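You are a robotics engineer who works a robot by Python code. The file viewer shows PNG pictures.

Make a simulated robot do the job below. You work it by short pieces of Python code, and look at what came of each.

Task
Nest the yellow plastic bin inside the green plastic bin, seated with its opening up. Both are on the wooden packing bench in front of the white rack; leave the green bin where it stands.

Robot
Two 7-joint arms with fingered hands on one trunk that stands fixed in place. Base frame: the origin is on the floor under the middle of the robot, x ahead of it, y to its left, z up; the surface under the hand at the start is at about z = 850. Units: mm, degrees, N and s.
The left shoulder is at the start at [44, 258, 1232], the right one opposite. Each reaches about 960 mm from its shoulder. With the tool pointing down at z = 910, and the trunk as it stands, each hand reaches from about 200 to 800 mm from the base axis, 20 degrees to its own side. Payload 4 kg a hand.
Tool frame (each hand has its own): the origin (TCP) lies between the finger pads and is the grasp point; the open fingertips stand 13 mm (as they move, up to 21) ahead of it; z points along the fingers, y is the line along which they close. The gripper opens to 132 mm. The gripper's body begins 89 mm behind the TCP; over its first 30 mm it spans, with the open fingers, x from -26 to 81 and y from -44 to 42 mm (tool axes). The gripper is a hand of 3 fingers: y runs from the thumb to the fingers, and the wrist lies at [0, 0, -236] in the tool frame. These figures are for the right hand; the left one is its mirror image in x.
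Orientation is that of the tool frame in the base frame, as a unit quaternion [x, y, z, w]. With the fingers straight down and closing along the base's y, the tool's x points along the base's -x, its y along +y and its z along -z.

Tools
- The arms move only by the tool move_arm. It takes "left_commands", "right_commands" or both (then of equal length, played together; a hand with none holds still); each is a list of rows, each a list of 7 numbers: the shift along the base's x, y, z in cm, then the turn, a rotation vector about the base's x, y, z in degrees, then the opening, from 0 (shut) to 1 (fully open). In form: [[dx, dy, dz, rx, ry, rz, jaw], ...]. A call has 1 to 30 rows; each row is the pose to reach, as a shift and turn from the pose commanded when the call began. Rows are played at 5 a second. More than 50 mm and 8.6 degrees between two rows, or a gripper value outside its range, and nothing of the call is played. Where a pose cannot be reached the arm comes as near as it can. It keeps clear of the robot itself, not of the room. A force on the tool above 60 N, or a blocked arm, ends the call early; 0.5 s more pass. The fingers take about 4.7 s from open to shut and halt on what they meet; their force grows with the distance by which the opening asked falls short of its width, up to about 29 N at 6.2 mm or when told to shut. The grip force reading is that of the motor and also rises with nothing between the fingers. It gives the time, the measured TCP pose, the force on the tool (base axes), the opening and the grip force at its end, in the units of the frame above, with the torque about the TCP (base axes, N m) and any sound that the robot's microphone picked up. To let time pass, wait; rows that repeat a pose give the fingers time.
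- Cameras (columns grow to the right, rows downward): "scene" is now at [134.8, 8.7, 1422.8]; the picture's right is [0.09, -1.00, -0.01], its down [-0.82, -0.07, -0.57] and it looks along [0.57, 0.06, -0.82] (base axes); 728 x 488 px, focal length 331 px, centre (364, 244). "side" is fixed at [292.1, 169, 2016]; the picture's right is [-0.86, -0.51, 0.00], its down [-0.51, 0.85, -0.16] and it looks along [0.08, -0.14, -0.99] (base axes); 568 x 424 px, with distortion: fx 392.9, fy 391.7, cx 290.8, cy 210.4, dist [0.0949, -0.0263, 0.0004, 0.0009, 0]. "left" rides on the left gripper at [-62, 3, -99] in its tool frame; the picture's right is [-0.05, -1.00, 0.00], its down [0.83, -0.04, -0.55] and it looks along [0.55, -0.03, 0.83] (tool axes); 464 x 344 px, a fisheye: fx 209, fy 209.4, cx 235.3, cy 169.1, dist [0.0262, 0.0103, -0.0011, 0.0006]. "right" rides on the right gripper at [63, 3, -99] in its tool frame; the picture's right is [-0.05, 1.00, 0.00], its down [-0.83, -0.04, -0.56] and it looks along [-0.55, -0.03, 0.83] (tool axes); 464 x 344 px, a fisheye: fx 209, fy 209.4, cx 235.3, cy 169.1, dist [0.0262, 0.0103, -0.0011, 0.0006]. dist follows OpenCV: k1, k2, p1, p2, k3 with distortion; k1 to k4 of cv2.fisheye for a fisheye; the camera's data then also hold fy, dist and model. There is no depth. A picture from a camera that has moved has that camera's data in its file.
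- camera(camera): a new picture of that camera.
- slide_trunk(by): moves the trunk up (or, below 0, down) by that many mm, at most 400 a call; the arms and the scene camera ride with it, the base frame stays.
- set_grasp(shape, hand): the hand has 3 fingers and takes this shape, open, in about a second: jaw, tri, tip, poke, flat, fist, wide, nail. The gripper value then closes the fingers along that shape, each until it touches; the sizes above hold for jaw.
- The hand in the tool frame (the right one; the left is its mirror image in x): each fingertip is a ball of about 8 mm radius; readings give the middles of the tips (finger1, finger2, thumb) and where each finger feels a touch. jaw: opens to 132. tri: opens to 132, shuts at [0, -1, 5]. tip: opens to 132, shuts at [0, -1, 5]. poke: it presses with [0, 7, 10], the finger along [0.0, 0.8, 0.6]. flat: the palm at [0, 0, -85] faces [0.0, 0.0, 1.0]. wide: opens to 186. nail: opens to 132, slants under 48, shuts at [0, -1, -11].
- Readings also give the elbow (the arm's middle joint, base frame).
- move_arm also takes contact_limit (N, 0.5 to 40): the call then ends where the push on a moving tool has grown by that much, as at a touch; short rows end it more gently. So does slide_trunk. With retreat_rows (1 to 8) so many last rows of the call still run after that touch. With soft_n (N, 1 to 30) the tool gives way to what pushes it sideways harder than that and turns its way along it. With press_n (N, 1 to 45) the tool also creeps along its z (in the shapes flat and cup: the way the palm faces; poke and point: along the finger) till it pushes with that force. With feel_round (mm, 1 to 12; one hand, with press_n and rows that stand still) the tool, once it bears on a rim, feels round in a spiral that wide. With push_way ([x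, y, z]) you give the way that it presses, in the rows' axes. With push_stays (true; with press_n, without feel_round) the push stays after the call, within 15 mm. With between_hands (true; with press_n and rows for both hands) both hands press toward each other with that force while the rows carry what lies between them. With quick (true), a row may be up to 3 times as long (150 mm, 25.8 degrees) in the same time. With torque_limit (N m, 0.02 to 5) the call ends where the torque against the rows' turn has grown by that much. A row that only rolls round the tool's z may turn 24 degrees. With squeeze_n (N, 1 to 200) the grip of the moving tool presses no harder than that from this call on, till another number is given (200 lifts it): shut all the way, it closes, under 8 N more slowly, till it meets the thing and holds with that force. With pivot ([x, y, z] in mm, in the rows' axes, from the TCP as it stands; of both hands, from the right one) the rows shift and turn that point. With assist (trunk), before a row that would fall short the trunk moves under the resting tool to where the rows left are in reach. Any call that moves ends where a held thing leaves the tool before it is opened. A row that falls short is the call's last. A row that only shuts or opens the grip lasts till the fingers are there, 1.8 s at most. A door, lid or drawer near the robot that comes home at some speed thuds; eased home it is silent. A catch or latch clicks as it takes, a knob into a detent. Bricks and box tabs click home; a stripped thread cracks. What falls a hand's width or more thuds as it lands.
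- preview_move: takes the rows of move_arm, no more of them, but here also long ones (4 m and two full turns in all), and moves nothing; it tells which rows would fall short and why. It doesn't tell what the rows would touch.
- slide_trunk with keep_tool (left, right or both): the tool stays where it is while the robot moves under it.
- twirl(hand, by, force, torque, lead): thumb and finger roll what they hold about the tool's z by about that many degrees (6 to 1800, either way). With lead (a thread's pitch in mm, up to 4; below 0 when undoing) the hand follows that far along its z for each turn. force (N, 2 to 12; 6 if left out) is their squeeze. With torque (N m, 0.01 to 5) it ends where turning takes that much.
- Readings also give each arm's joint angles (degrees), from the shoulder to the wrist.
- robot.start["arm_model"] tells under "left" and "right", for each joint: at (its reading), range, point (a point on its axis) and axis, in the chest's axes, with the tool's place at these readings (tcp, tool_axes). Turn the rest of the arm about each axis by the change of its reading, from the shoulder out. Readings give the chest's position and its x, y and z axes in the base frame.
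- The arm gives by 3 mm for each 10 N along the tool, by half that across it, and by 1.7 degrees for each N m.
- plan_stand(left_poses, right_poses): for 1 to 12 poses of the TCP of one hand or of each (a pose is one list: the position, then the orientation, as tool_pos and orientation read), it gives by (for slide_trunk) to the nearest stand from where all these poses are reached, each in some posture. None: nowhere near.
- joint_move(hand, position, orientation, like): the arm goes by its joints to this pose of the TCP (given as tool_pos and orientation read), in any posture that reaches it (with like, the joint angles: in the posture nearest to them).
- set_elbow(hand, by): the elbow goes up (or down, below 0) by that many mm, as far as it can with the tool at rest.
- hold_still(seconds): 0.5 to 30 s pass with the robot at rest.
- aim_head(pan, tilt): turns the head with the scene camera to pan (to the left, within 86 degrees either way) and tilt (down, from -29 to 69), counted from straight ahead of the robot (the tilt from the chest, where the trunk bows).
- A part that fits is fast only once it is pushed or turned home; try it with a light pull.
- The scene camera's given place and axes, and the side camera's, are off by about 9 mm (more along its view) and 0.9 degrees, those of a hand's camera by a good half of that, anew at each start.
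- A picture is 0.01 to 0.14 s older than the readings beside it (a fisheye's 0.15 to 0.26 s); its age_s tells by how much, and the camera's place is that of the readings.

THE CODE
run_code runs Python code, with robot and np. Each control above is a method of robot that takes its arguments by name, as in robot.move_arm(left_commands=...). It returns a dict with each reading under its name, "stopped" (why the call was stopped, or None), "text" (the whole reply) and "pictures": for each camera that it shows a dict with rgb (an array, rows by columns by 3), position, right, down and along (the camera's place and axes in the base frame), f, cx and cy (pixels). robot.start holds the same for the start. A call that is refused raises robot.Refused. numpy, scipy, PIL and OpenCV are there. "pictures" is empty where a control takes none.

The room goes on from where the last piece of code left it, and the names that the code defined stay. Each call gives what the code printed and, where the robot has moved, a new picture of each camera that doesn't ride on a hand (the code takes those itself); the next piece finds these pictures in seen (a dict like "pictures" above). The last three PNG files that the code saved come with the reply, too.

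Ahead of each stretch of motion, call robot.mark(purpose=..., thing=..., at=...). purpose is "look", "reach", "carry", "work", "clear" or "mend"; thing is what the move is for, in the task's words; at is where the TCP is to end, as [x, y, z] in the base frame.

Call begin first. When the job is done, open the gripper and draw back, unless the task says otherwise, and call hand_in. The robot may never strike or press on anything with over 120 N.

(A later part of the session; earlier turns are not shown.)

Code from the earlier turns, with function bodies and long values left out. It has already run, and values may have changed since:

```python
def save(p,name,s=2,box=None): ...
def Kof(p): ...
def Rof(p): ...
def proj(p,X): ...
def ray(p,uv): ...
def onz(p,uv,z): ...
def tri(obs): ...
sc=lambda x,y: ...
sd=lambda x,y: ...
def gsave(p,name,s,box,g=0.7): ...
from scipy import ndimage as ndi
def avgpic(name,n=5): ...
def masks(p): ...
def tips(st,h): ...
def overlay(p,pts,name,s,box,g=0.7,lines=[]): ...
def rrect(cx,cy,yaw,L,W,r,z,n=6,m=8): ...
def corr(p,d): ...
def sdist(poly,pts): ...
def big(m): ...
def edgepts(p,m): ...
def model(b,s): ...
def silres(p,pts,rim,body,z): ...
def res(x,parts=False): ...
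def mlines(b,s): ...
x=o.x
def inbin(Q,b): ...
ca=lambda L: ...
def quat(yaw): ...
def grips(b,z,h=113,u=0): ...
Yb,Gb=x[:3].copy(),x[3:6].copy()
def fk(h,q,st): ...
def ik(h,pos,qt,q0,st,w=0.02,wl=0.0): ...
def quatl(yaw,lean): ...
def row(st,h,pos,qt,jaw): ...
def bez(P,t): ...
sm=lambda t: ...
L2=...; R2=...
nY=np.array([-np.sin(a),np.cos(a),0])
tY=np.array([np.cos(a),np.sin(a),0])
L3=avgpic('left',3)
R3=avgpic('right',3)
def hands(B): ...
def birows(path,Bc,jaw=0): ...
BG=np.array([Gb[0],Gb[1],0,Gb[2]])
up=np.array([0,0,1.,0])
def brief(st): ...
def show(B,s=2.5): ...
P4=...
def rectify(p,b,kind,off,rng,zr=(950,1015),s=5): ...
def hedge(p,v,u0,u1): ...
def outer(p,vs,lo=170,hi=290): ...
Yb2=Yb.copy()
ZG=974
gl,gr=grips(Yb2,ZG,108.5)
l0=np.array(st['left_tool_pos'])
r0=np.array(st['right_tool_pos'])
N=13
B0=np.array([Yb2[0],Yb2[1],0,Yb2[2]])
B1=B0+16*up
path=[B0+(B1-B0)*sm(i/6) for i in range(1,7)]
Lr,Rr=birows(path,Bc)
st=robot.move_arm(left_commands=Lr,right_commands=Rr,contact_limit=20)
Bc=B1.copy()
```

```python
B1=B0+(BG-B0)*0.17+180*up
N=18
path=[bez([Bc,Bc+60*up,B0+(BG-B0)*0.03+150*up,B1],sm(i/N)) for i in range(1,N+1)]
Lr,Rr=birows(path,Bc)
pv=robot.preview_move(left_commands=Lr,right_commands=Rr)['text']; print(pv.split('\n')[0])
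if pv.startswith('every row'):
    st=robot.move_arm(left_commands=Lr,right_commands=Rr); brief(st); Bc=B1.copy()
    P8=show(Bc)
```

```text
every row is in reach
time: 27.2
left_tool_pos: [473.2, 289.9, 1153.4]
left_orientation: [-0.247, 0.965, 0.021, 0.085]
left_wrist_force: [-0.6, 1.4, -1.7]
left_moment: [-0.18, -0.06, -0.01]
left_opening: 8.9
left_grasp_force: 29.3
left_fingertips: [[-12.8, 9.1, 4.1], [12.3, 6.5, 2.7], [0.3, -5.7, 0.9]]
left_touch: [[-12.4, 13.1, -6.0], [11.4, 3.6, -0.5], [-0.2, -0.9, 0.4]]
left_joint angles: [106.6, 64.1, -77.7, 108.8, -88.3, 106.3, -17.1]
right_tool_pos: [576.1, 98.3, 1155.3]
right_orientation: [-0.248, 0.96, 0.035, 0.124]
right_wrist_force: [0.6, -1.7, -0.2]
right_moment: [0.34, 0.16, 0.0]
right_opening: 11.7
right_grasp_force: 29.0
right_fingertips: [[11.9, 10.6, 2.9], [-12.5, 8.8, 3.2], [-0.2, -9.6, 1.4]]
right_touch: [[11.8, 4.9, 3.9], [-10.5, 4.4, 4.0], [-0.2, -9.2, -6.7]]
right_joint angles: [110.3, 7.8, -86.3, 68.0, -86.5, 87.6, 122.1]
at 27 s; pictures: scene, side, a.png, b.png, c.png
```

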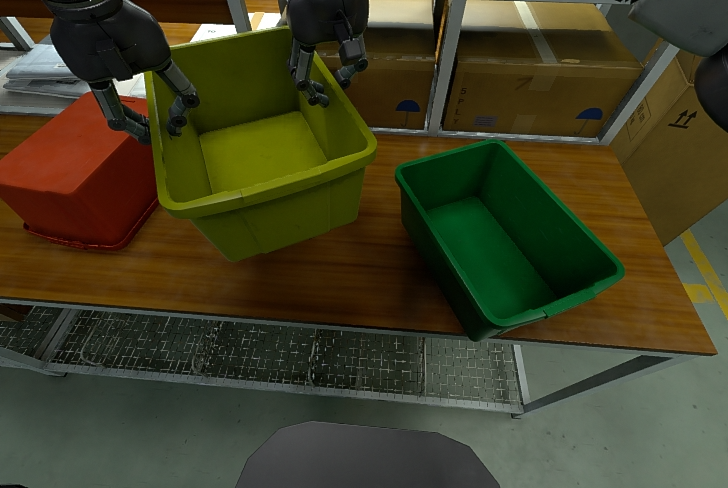

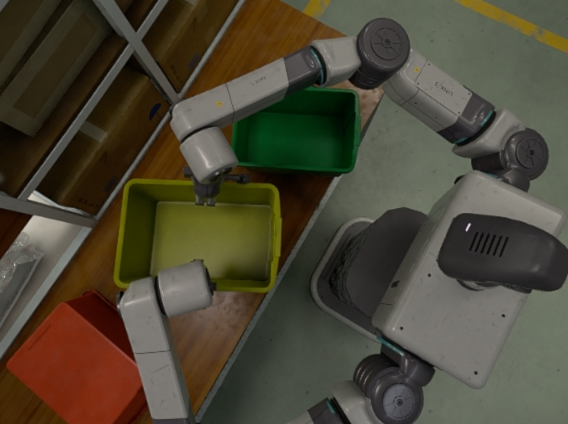

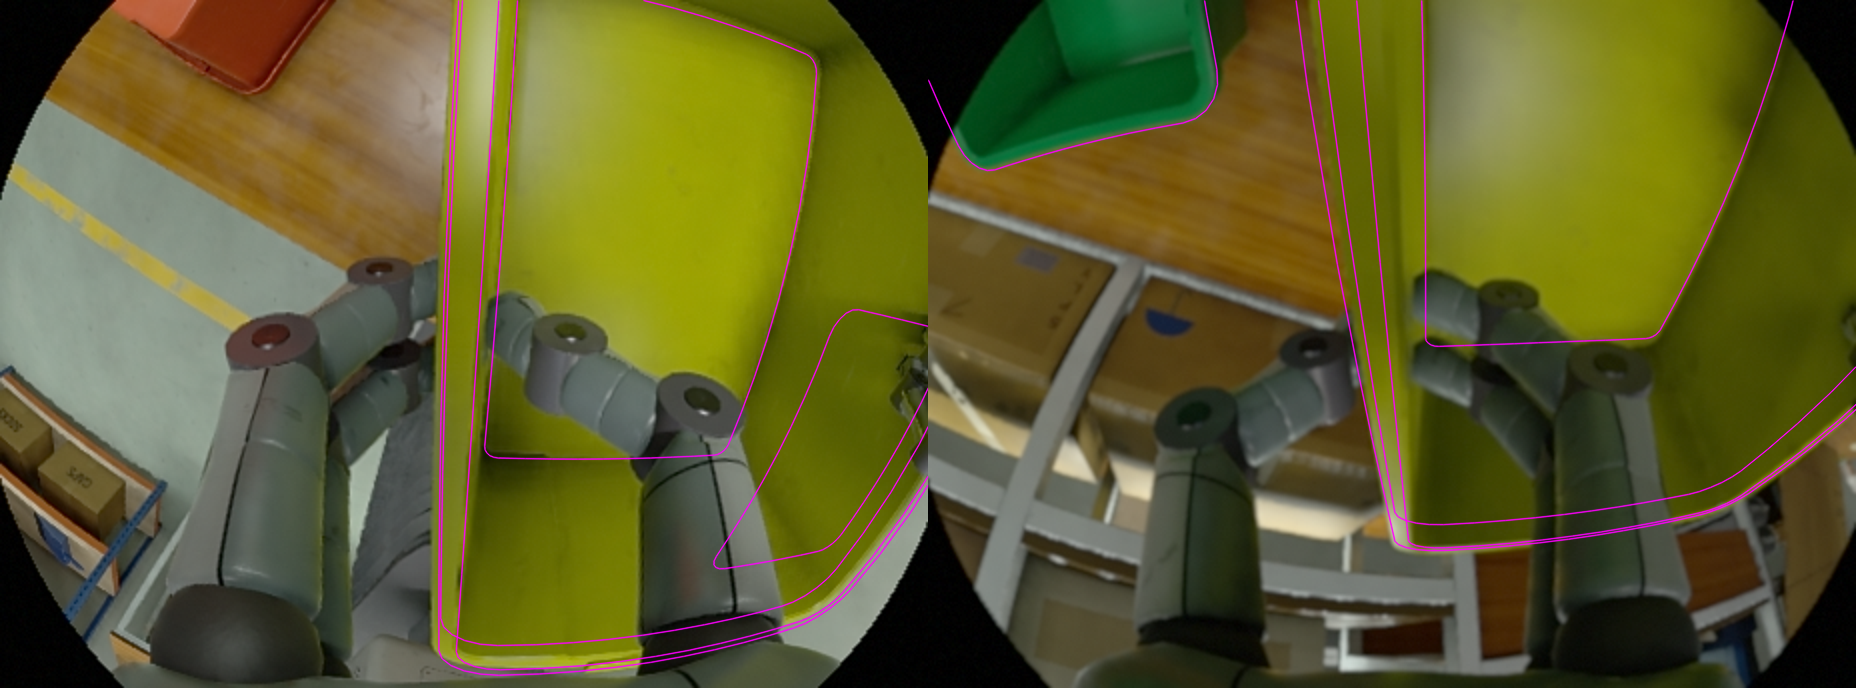

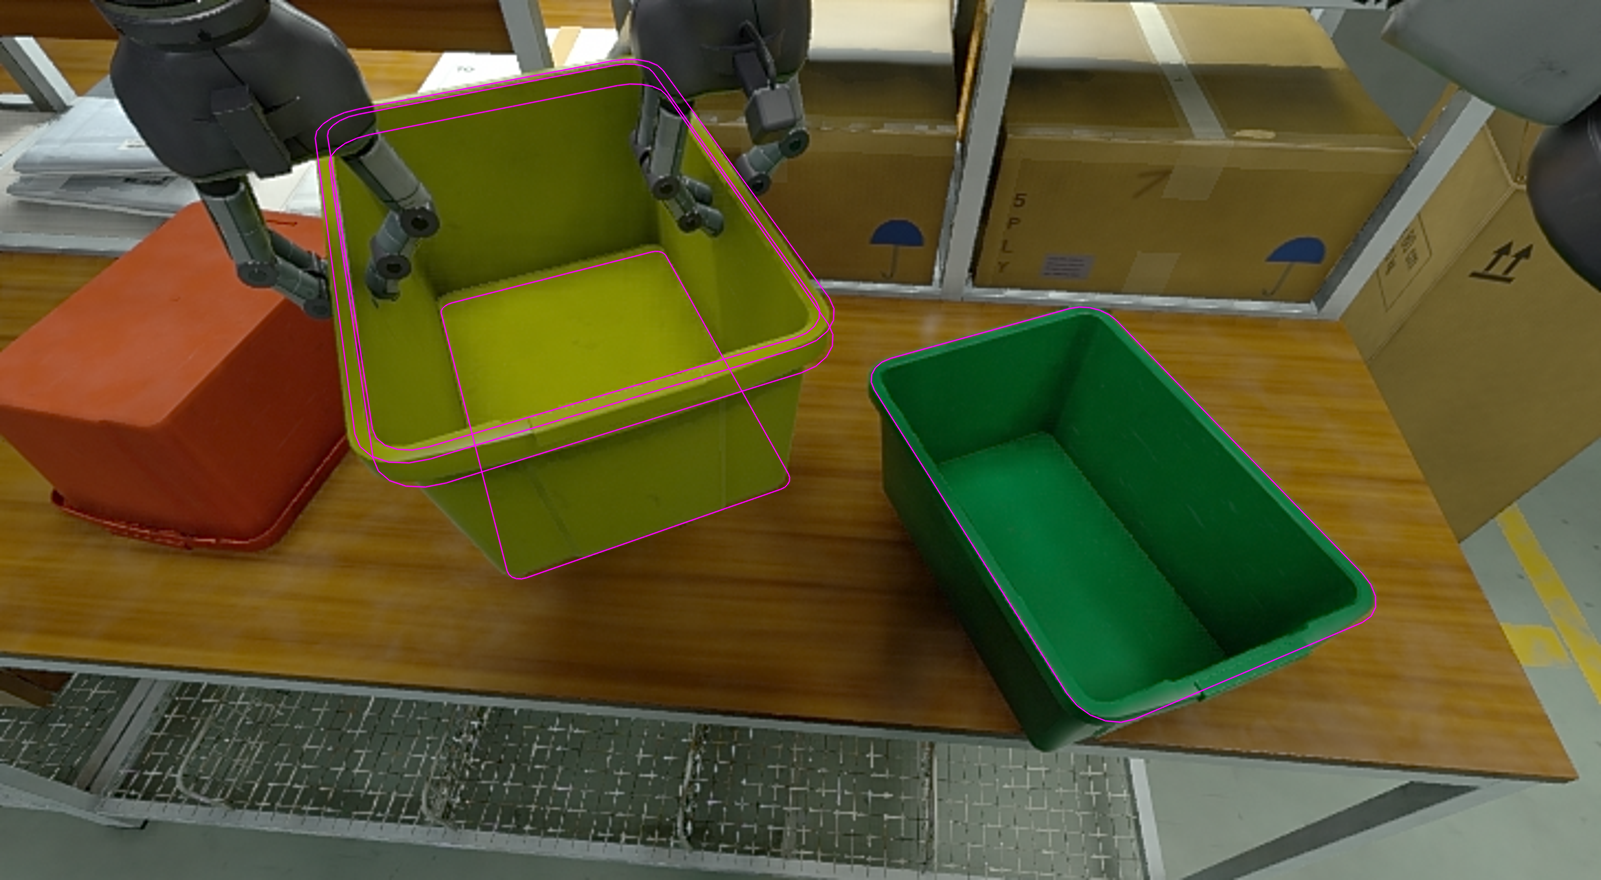

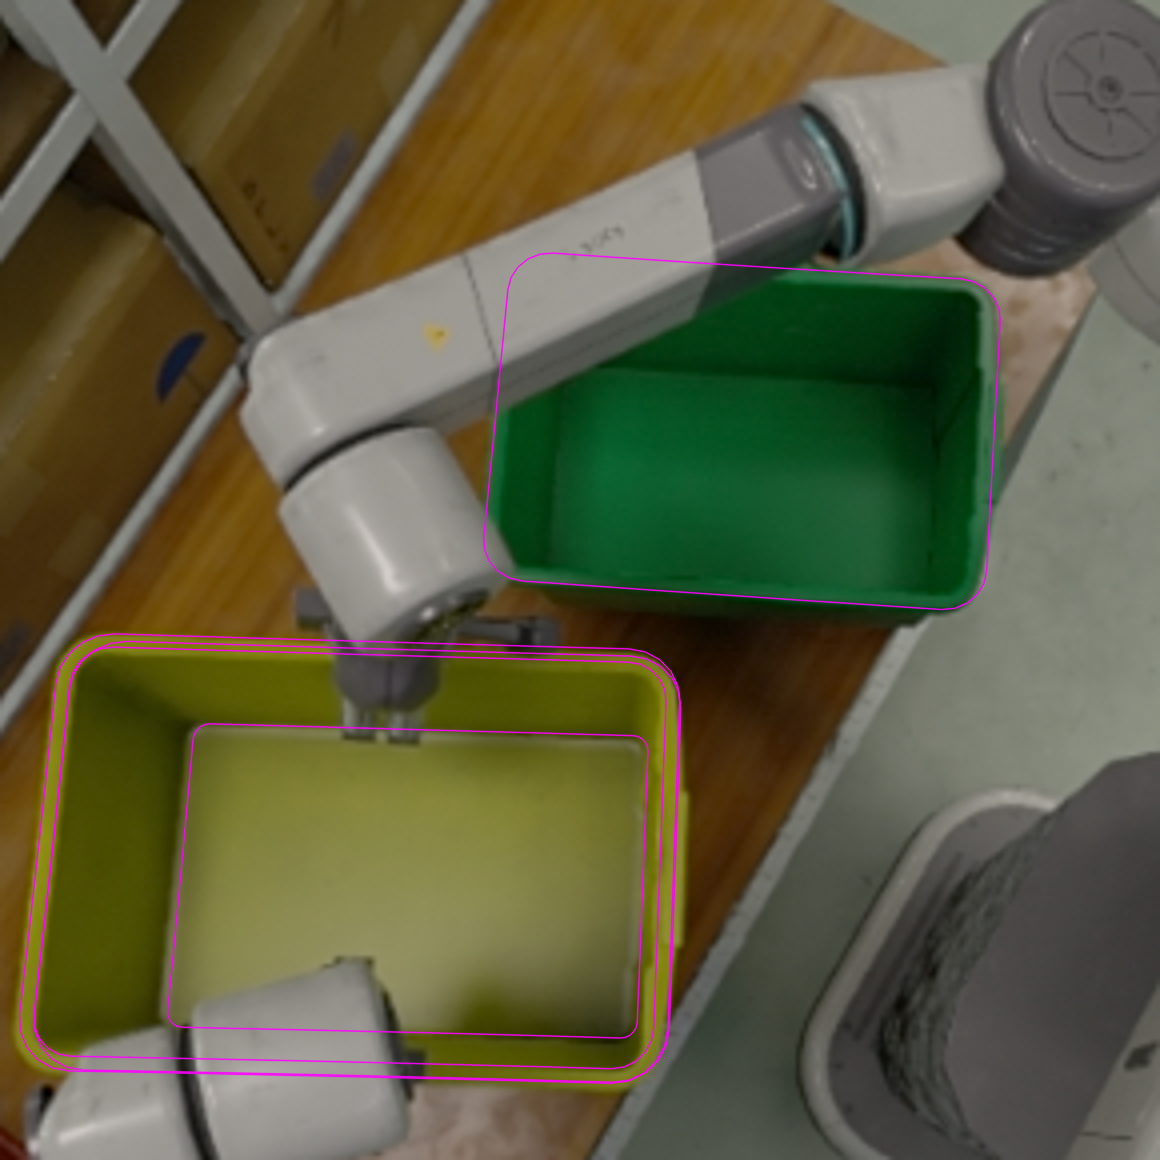

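```python
a=np.radians(Gb[2]); nG=np.array([-np.sin(a),np.cos(a),0,0]); tG=np.array([np.cos(a),np.sin(a),0,0])
BT=BG-2.0*nG
B1=BT+162*up
N=22
path=[bez([Bc,Bc+(BT+180*up-Bc)*0.4+8*up,BT+(Bc-BT-180*up)*0.12+190*up,B1],sm(i/N)) for i in range(1,N+1)]
Lr,Rr=birows(path,Bc)
pv=robot.preview_move(left_commands=Lr,right_commands=Rr)['text']; print(pv.split('\n')[0])
if pv.startswith('every row'):
    robot.mark(purpose='carry',thing='yellow plastic bin',at=[float(v) for v in hands(BT+30*up)[1]])
    st=robot.move_arm(left_commands=Lr,right_commands=Rr); brief(st); Bc=B1.copy()
    P9=show(Bc+2*nG)
```

```text
every row is in reach
time: 32.7
left_tool_pos: [456.2, -86.6, 1136.1]
left_orientation: [-0.228, 0.97, 0.02, 0.084]
left_wrist_force: [1.1, -1.7, -1.5]
left_moment: [-0.23, -0.03, 0.02]
left_opening: 8.5
left_grasp_force: 29.1
left_fingertips: [[-12.8, 9.1, 4.1], [12.3, 6.4, 2.0], [0.2, -7.0, 1.2]]
left_touch: [[-12.3, 11.5, -4.2], [11.1, 4.2, -0.6], [0.4, -1.6, 0.6]]
left_joint angles: [111.4, 6.7, -85.7, 83.5, -85.2, 99.9, 13.4]
right_tool_pos: [549.4, -282.2, 1136.7]
right_orientation: [-0.228, 0.965, 0.033, 0.126]
right_wrist_force: [-0.4, 1.7, -1.2]
right_moment: [0.35, 0.13, 0.01]
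right_opening: 11.7
right_grasp_force: 28.8
right_fingertips: [[11.9, 10.6, 2.9], [-11.7, 9.8, 4.2], [-0.2, -9.6, 1.4]]
right_touch: [[11.4, 5.4, 3.9], [-11.2, 4.4, 4.2], [-0.9, -9.2, -7.2]]
right_joint angles: [107.3, 63.6, -84.4, 98.4, -84.7, 89.8, 99.2]
at 33 s; pictures: scene, side, a.png, b.png, c.png
```

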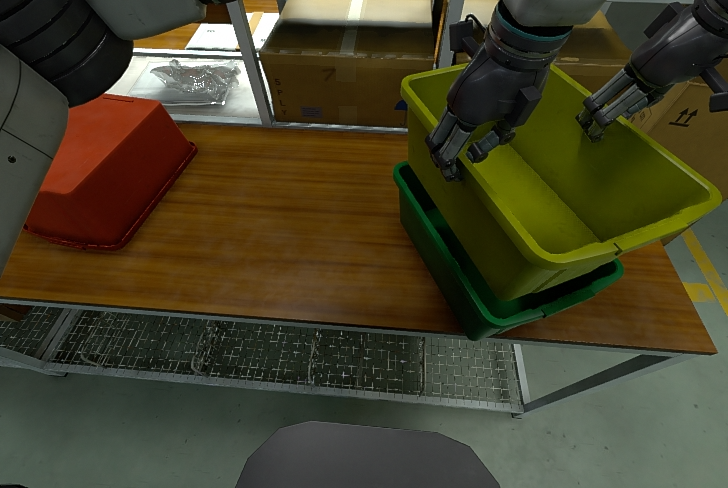

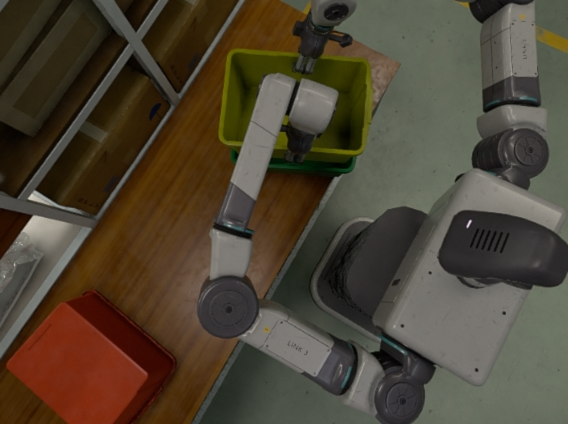

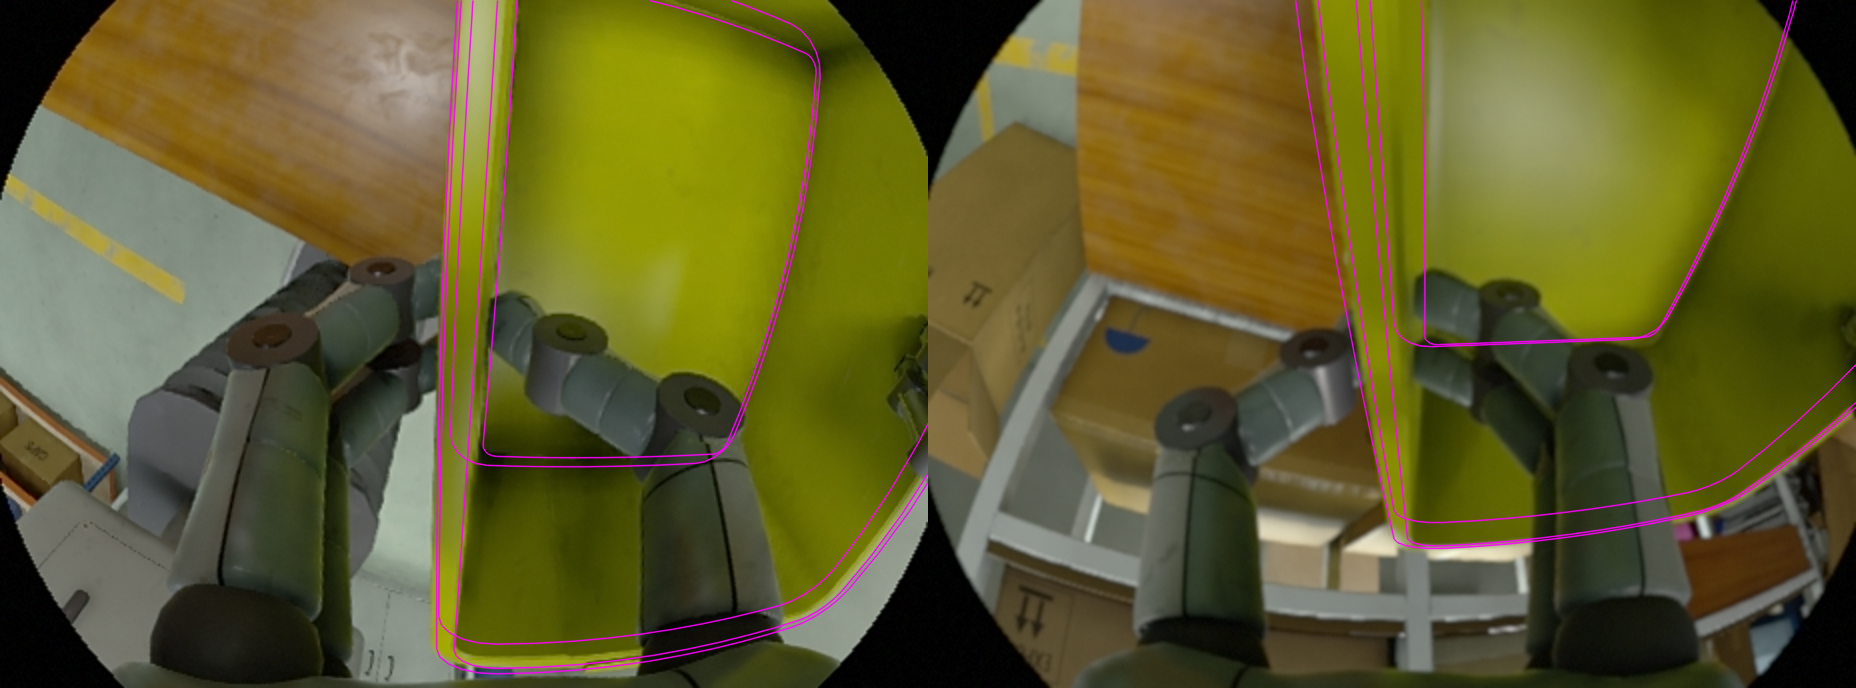

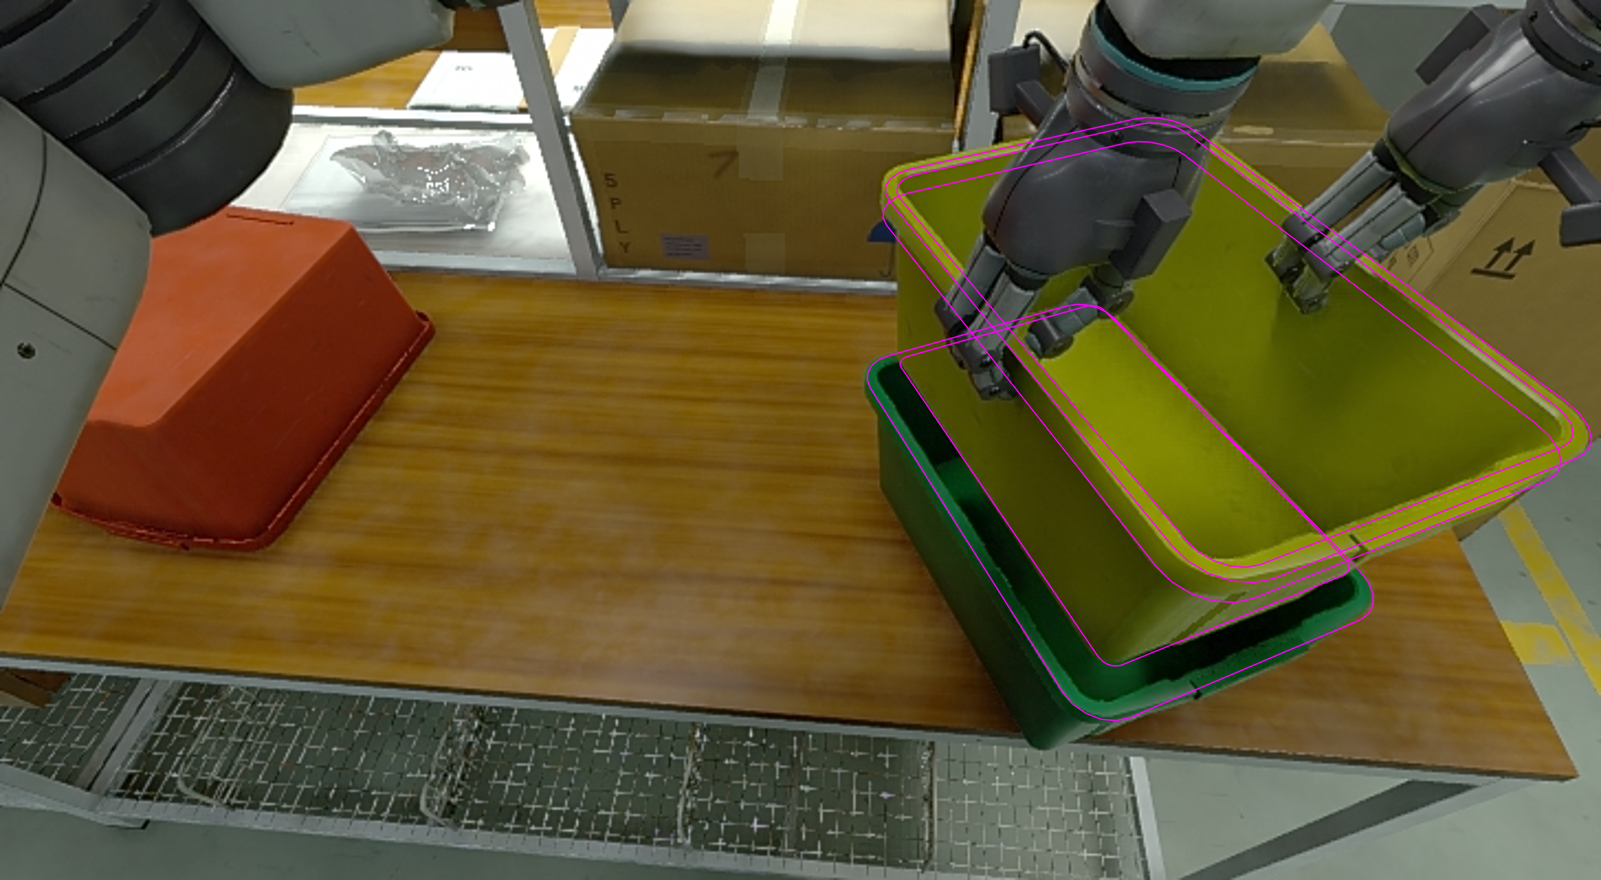

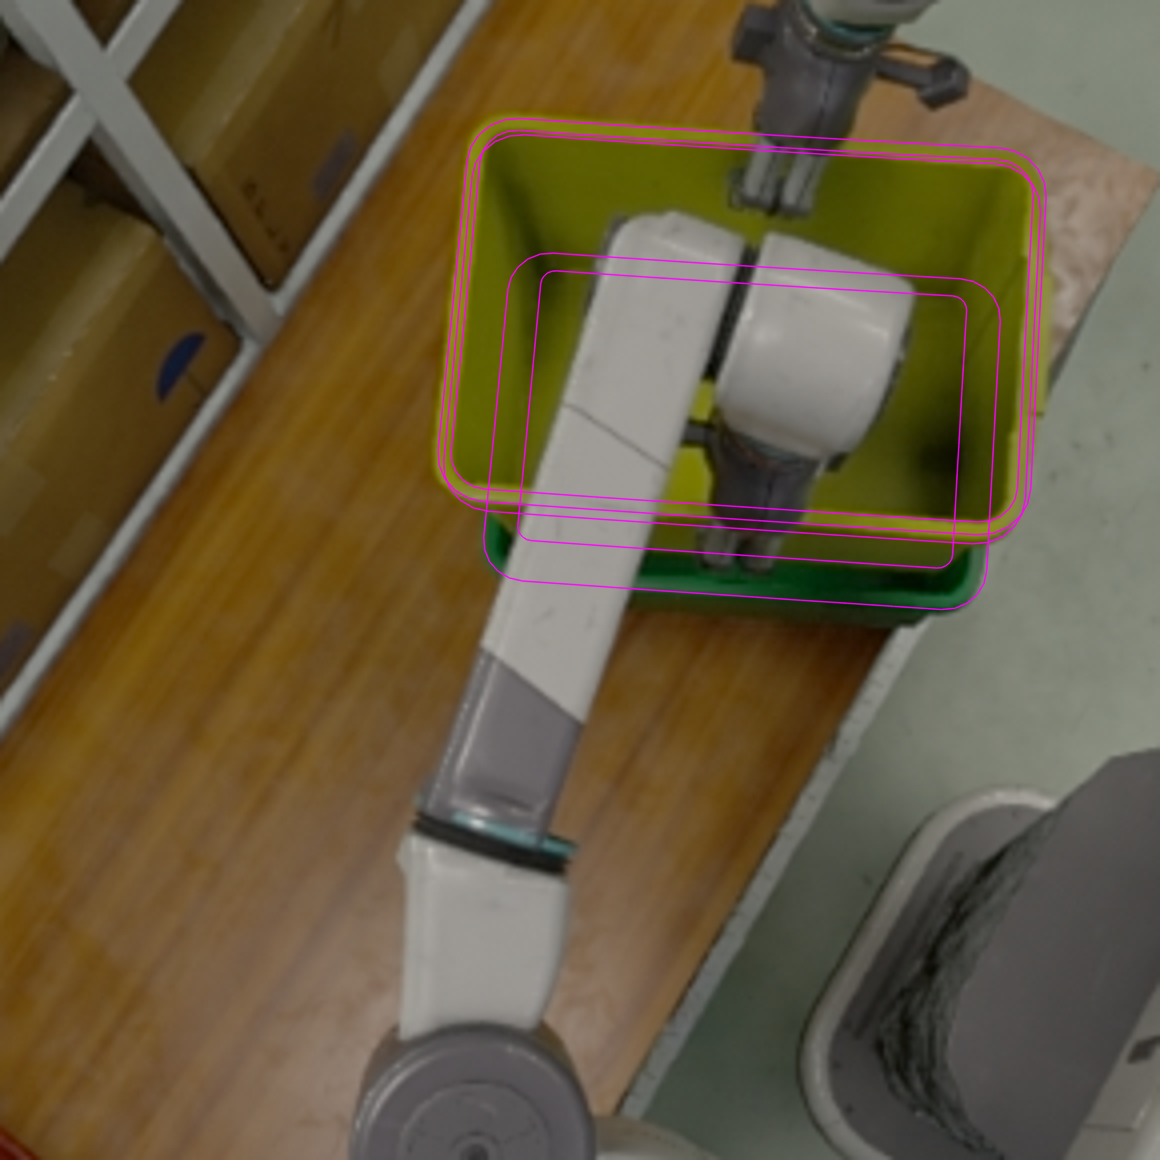

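```python
BT=BT-1.0*tG
B1=BT+26*up
N=28
path=[Bc+(B1-Bc)*np.array([min(1,i/10),min(1,i/10),i/N,1]) for i in range(1,N+1)]
Lr,Rr=birows(path,Bc)
pv=robot.preview_move(left_commands=Lr,right_commands=Rr)['text']; print(pv.split('\n')[0])
if pv.startswith('every row'):
    st=robot.move_arm(left_commands=Lr,right_commands=Rr,contact_limit=4); brief(st); Bc=B1.copy()
    Bc[2]=(st['left_tool_pos'][2]+st['right_tool_pos'][2])/2-ZG; print(Bc)
    P10=show(Bc+2*nG)
    overlay(P10['scene'],[],'b.png',5,(370,80,680,350))
```

```text
every row is in reach
time: 38.9
left_tool_pos: [454.3, -87.4, 1008.7]
left_orientation: [-0.228, 0.97, 0.02, 0.084]
left_wrist_force: [0.6, -1.9, -1.1]
left_moment: [-0.17, -0.07, -0.02]
left_opening: 8.9
left_grasp_force: 29.0
left_fingertips: [[-12.8, 9.1, 4.1], [12.3, 6.4, 2.0], [0.2, -7.0, 1.2]]
left_touch: [[-12.0, 11.8, -4.8], [11.0, 2.7, -0.5], [-0.4, -1.2, 1.2]]
left_joint angles: [102.2, 7.1, -93.6, 87.7, -93.3, 90.2, 16.9]
right_tool_pos: [551.0, -283.1, 1006.7]
right_orientation: [-0.229, 0.965, 0.034, 0.125]
right_wrist_force: [0.2, 1.1, -0.2]
right_moment: [0.29, 0.17, 0.03]
right_opening: 11.8
right_grasp_force: 29.0
right_fingertips: [[11.9, 10.6, 2.9], [-12.8, 8.6, 4.6], [-0.2, -9.6, 1.4]]
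right_touch: [[12.0, 4.7, 2.9], [-11.3, 3.9, 3.9], [-1.0, -9.7, -7.0]]
right_joint angles: [97.3, 66.2, -90.4, 102.3, -91.5, 75.8, 99.7]
stopped in row 28 (left hand): the force on the tool changed by as much as was asked; the commanded pose now lies on the row's line, as far along as the tool got
[ 502.  -184.5   33.7   26.2]
at 39 s; pictures: scene, side, a.png, c.png, b.png
```

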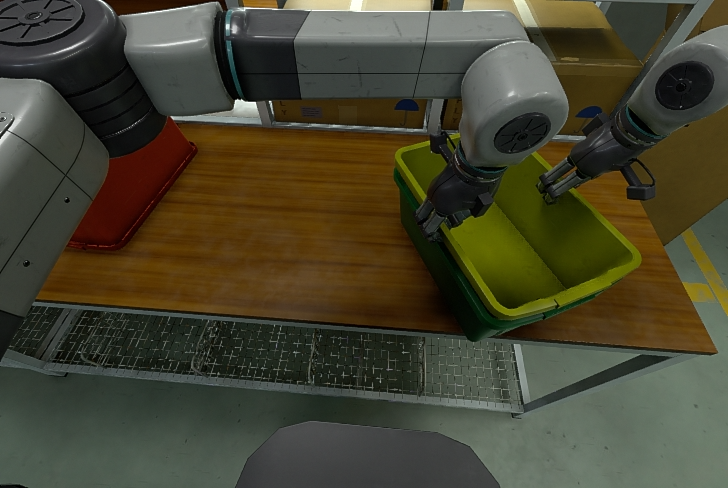

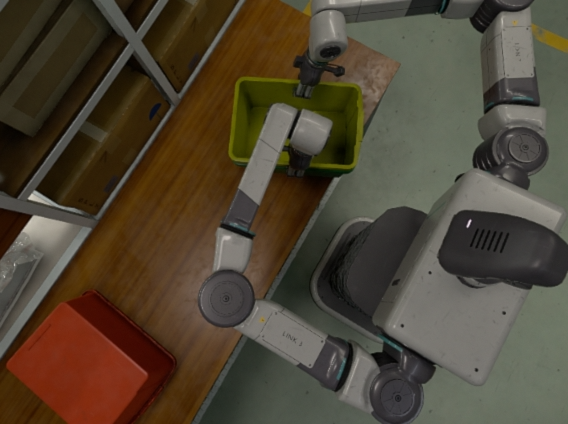

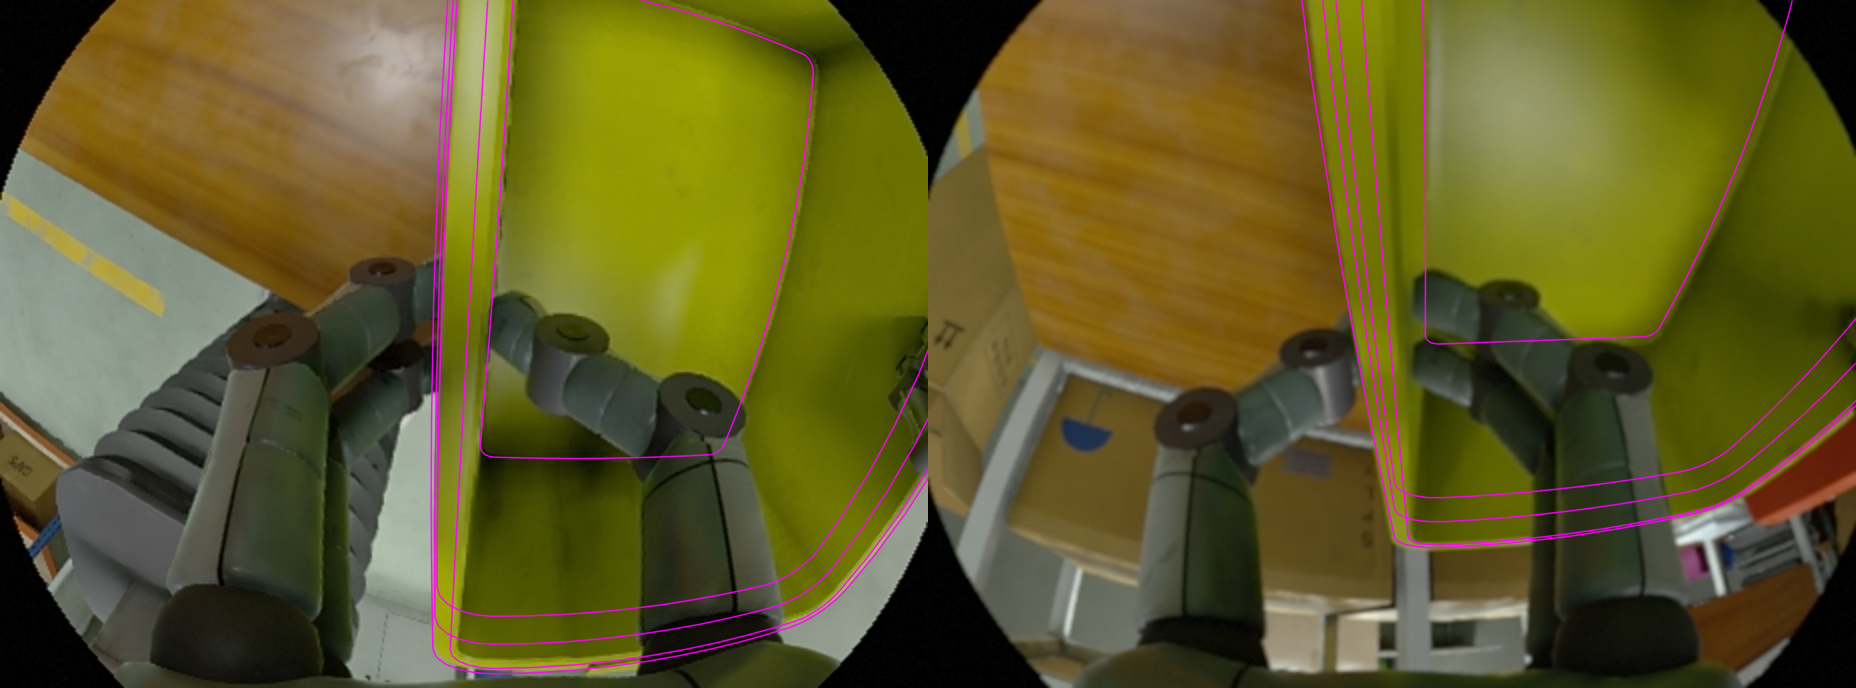

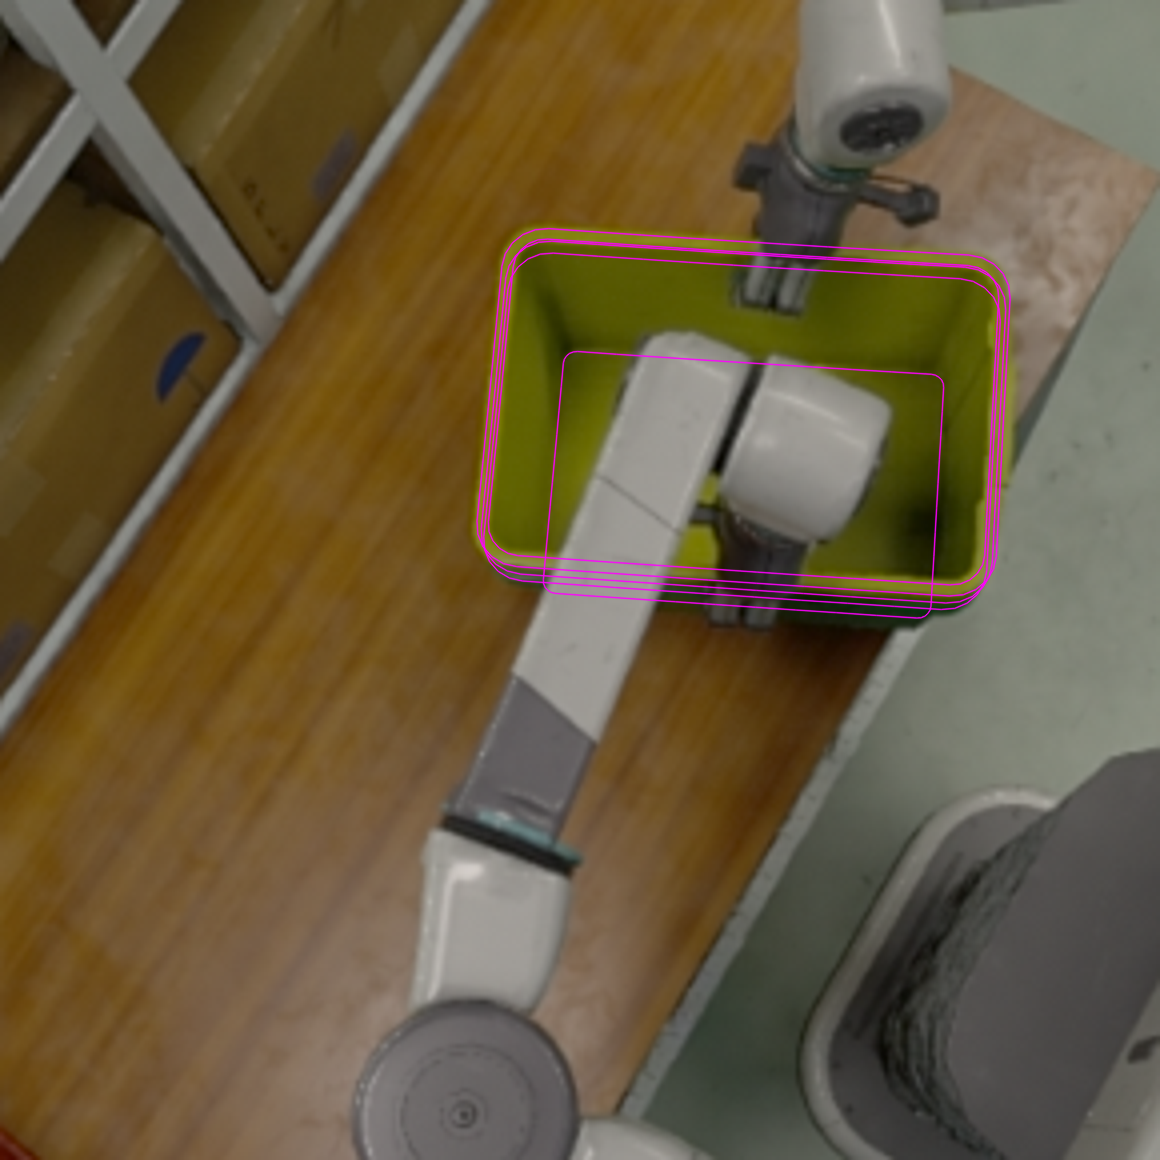

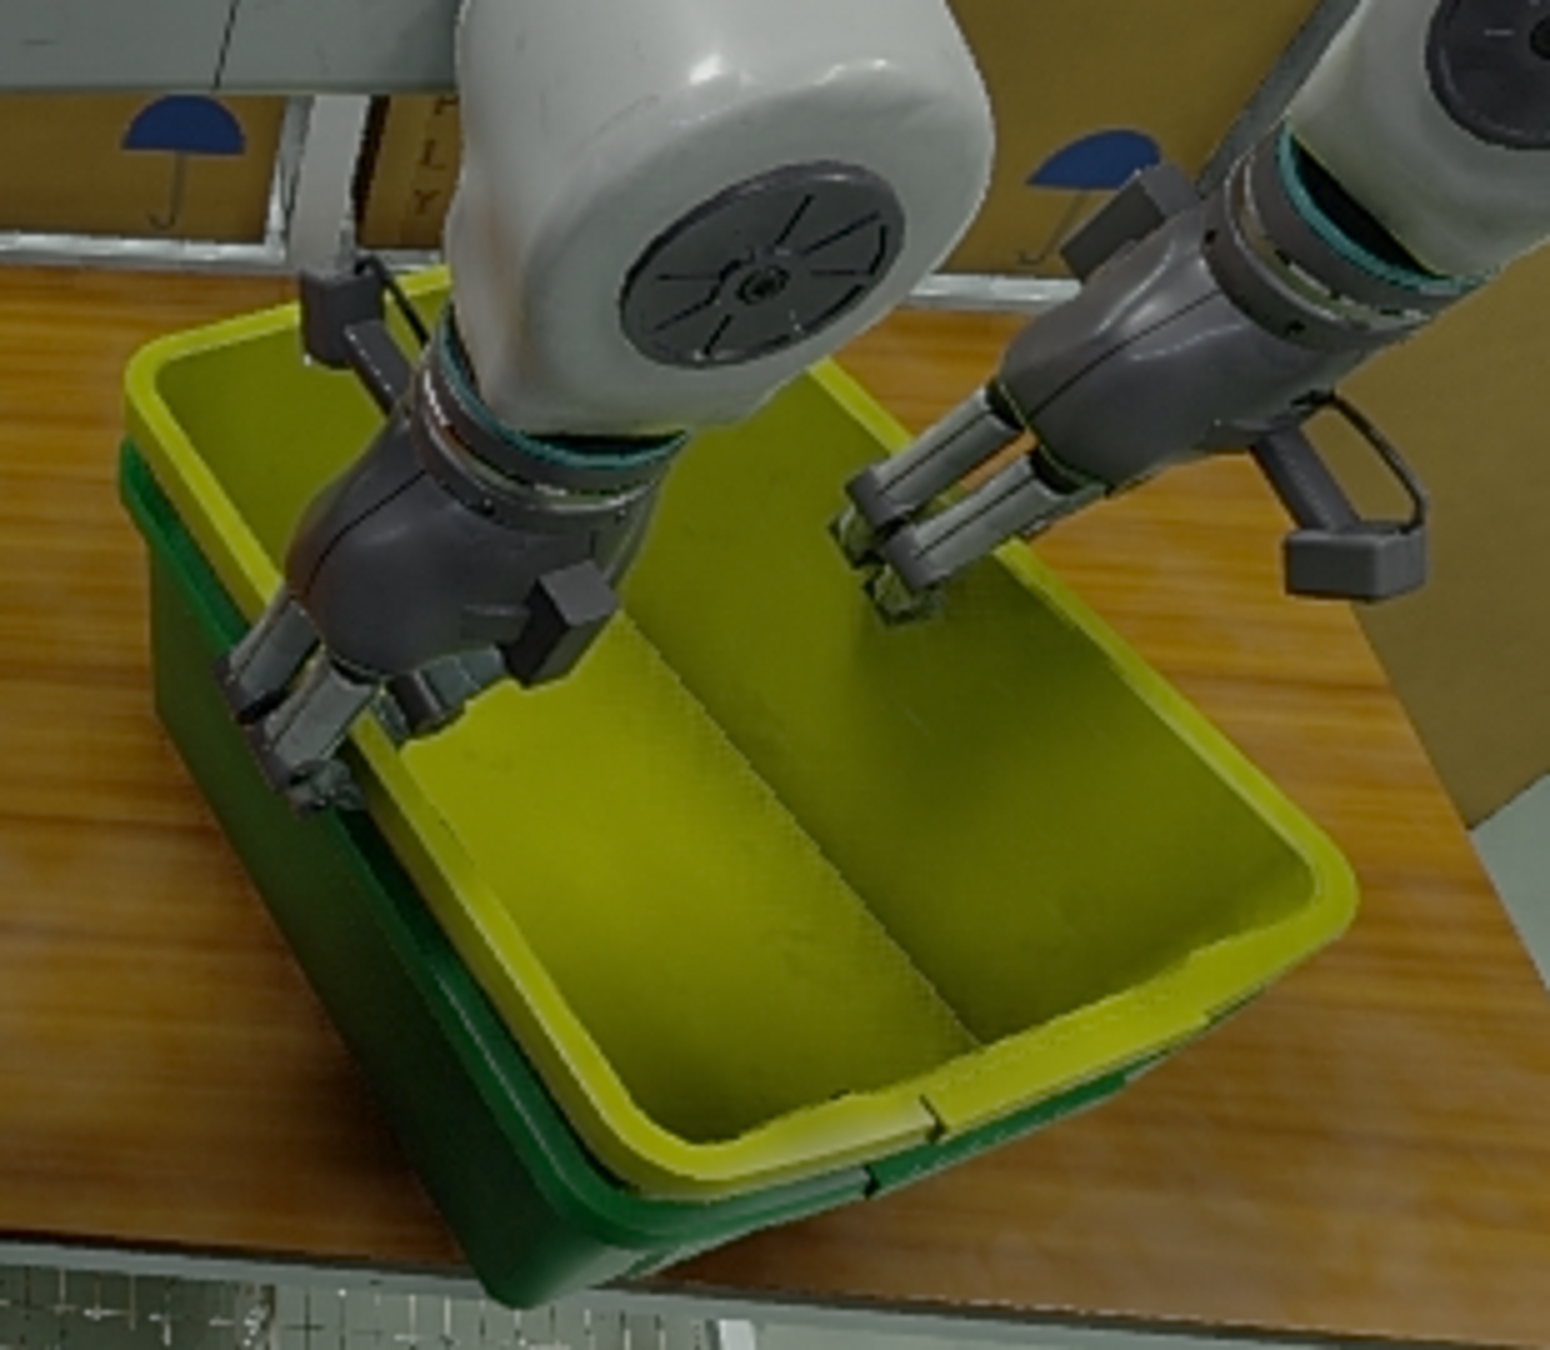

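```python
N=11; Lr=[];Rr=[]
for i in range(1,N+1):
    jaw=0.06+0.30*i/N; o=4*sm((i-4)/7); z=2*sm(i/5)
    Lr.append([float(v) for v in np.r_[nG[:2]*o/10,z/10,0,0,0,jaw]]); Rr.append([float(v) for v in np.r_[-nG[:2]*o/10,z/10,0,0,0,jaw]])
robot.mark(purpose='clear',thing='yellow plastic bin',at=[float(v) for v in np.array(st['right_tool_pos'])+np.array(Rr[-1][:3])*10])
st=robot.move_arm(left_commands=Lr,right_commands=Rr); brief(st)
P11=show(BG+20*up)
overlay(P11['scene'],[],'b.png',5,(370,80,680,350));
```

```text
time: 42.5
left_tool_pos: [453.0, -82.1, 1010.3]
left_orientation: [-0.228, 0.97, 0.02, 0.084]
left_wrist_force: [0.1, 0.7, -0.4]
left_moment: [-0.03, -0.01, -0.02]
left_opening: 47.3
left_grasp_force: 0.0
left_fingertips: [[-11.8, 31.3, 4.7], [11.9, 31.4, 5.0], [0.1, -32.5, 3.4]]
left_joint angles: [102.4, 7.8, -93.5, 88.7, -93.0, 90.4, 17.2]
right_tool_pos: [551.6, -286.8, 1008.3]
right_orientation: [-0.229, 0.965, 0.035, 0.126]
right_wrist_force: [-0.1, -0.2, -0.6]
right_moment: [0.0, 0.02, 0.02]
right_opening: 47.9
right_grasp_force: 0.0
right_fingertips: [[11.6, 32.5, 4.8], [-12.7, 31.2, 4.5], [-0.1, -33.7, 3.2]]
right_joint angles: [97.2, 66.5, -90.2, 101.8, -91.3, 76.0, 98.9]
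at 42 s; pictures: scene, side, a.png, c.png, b.png
```

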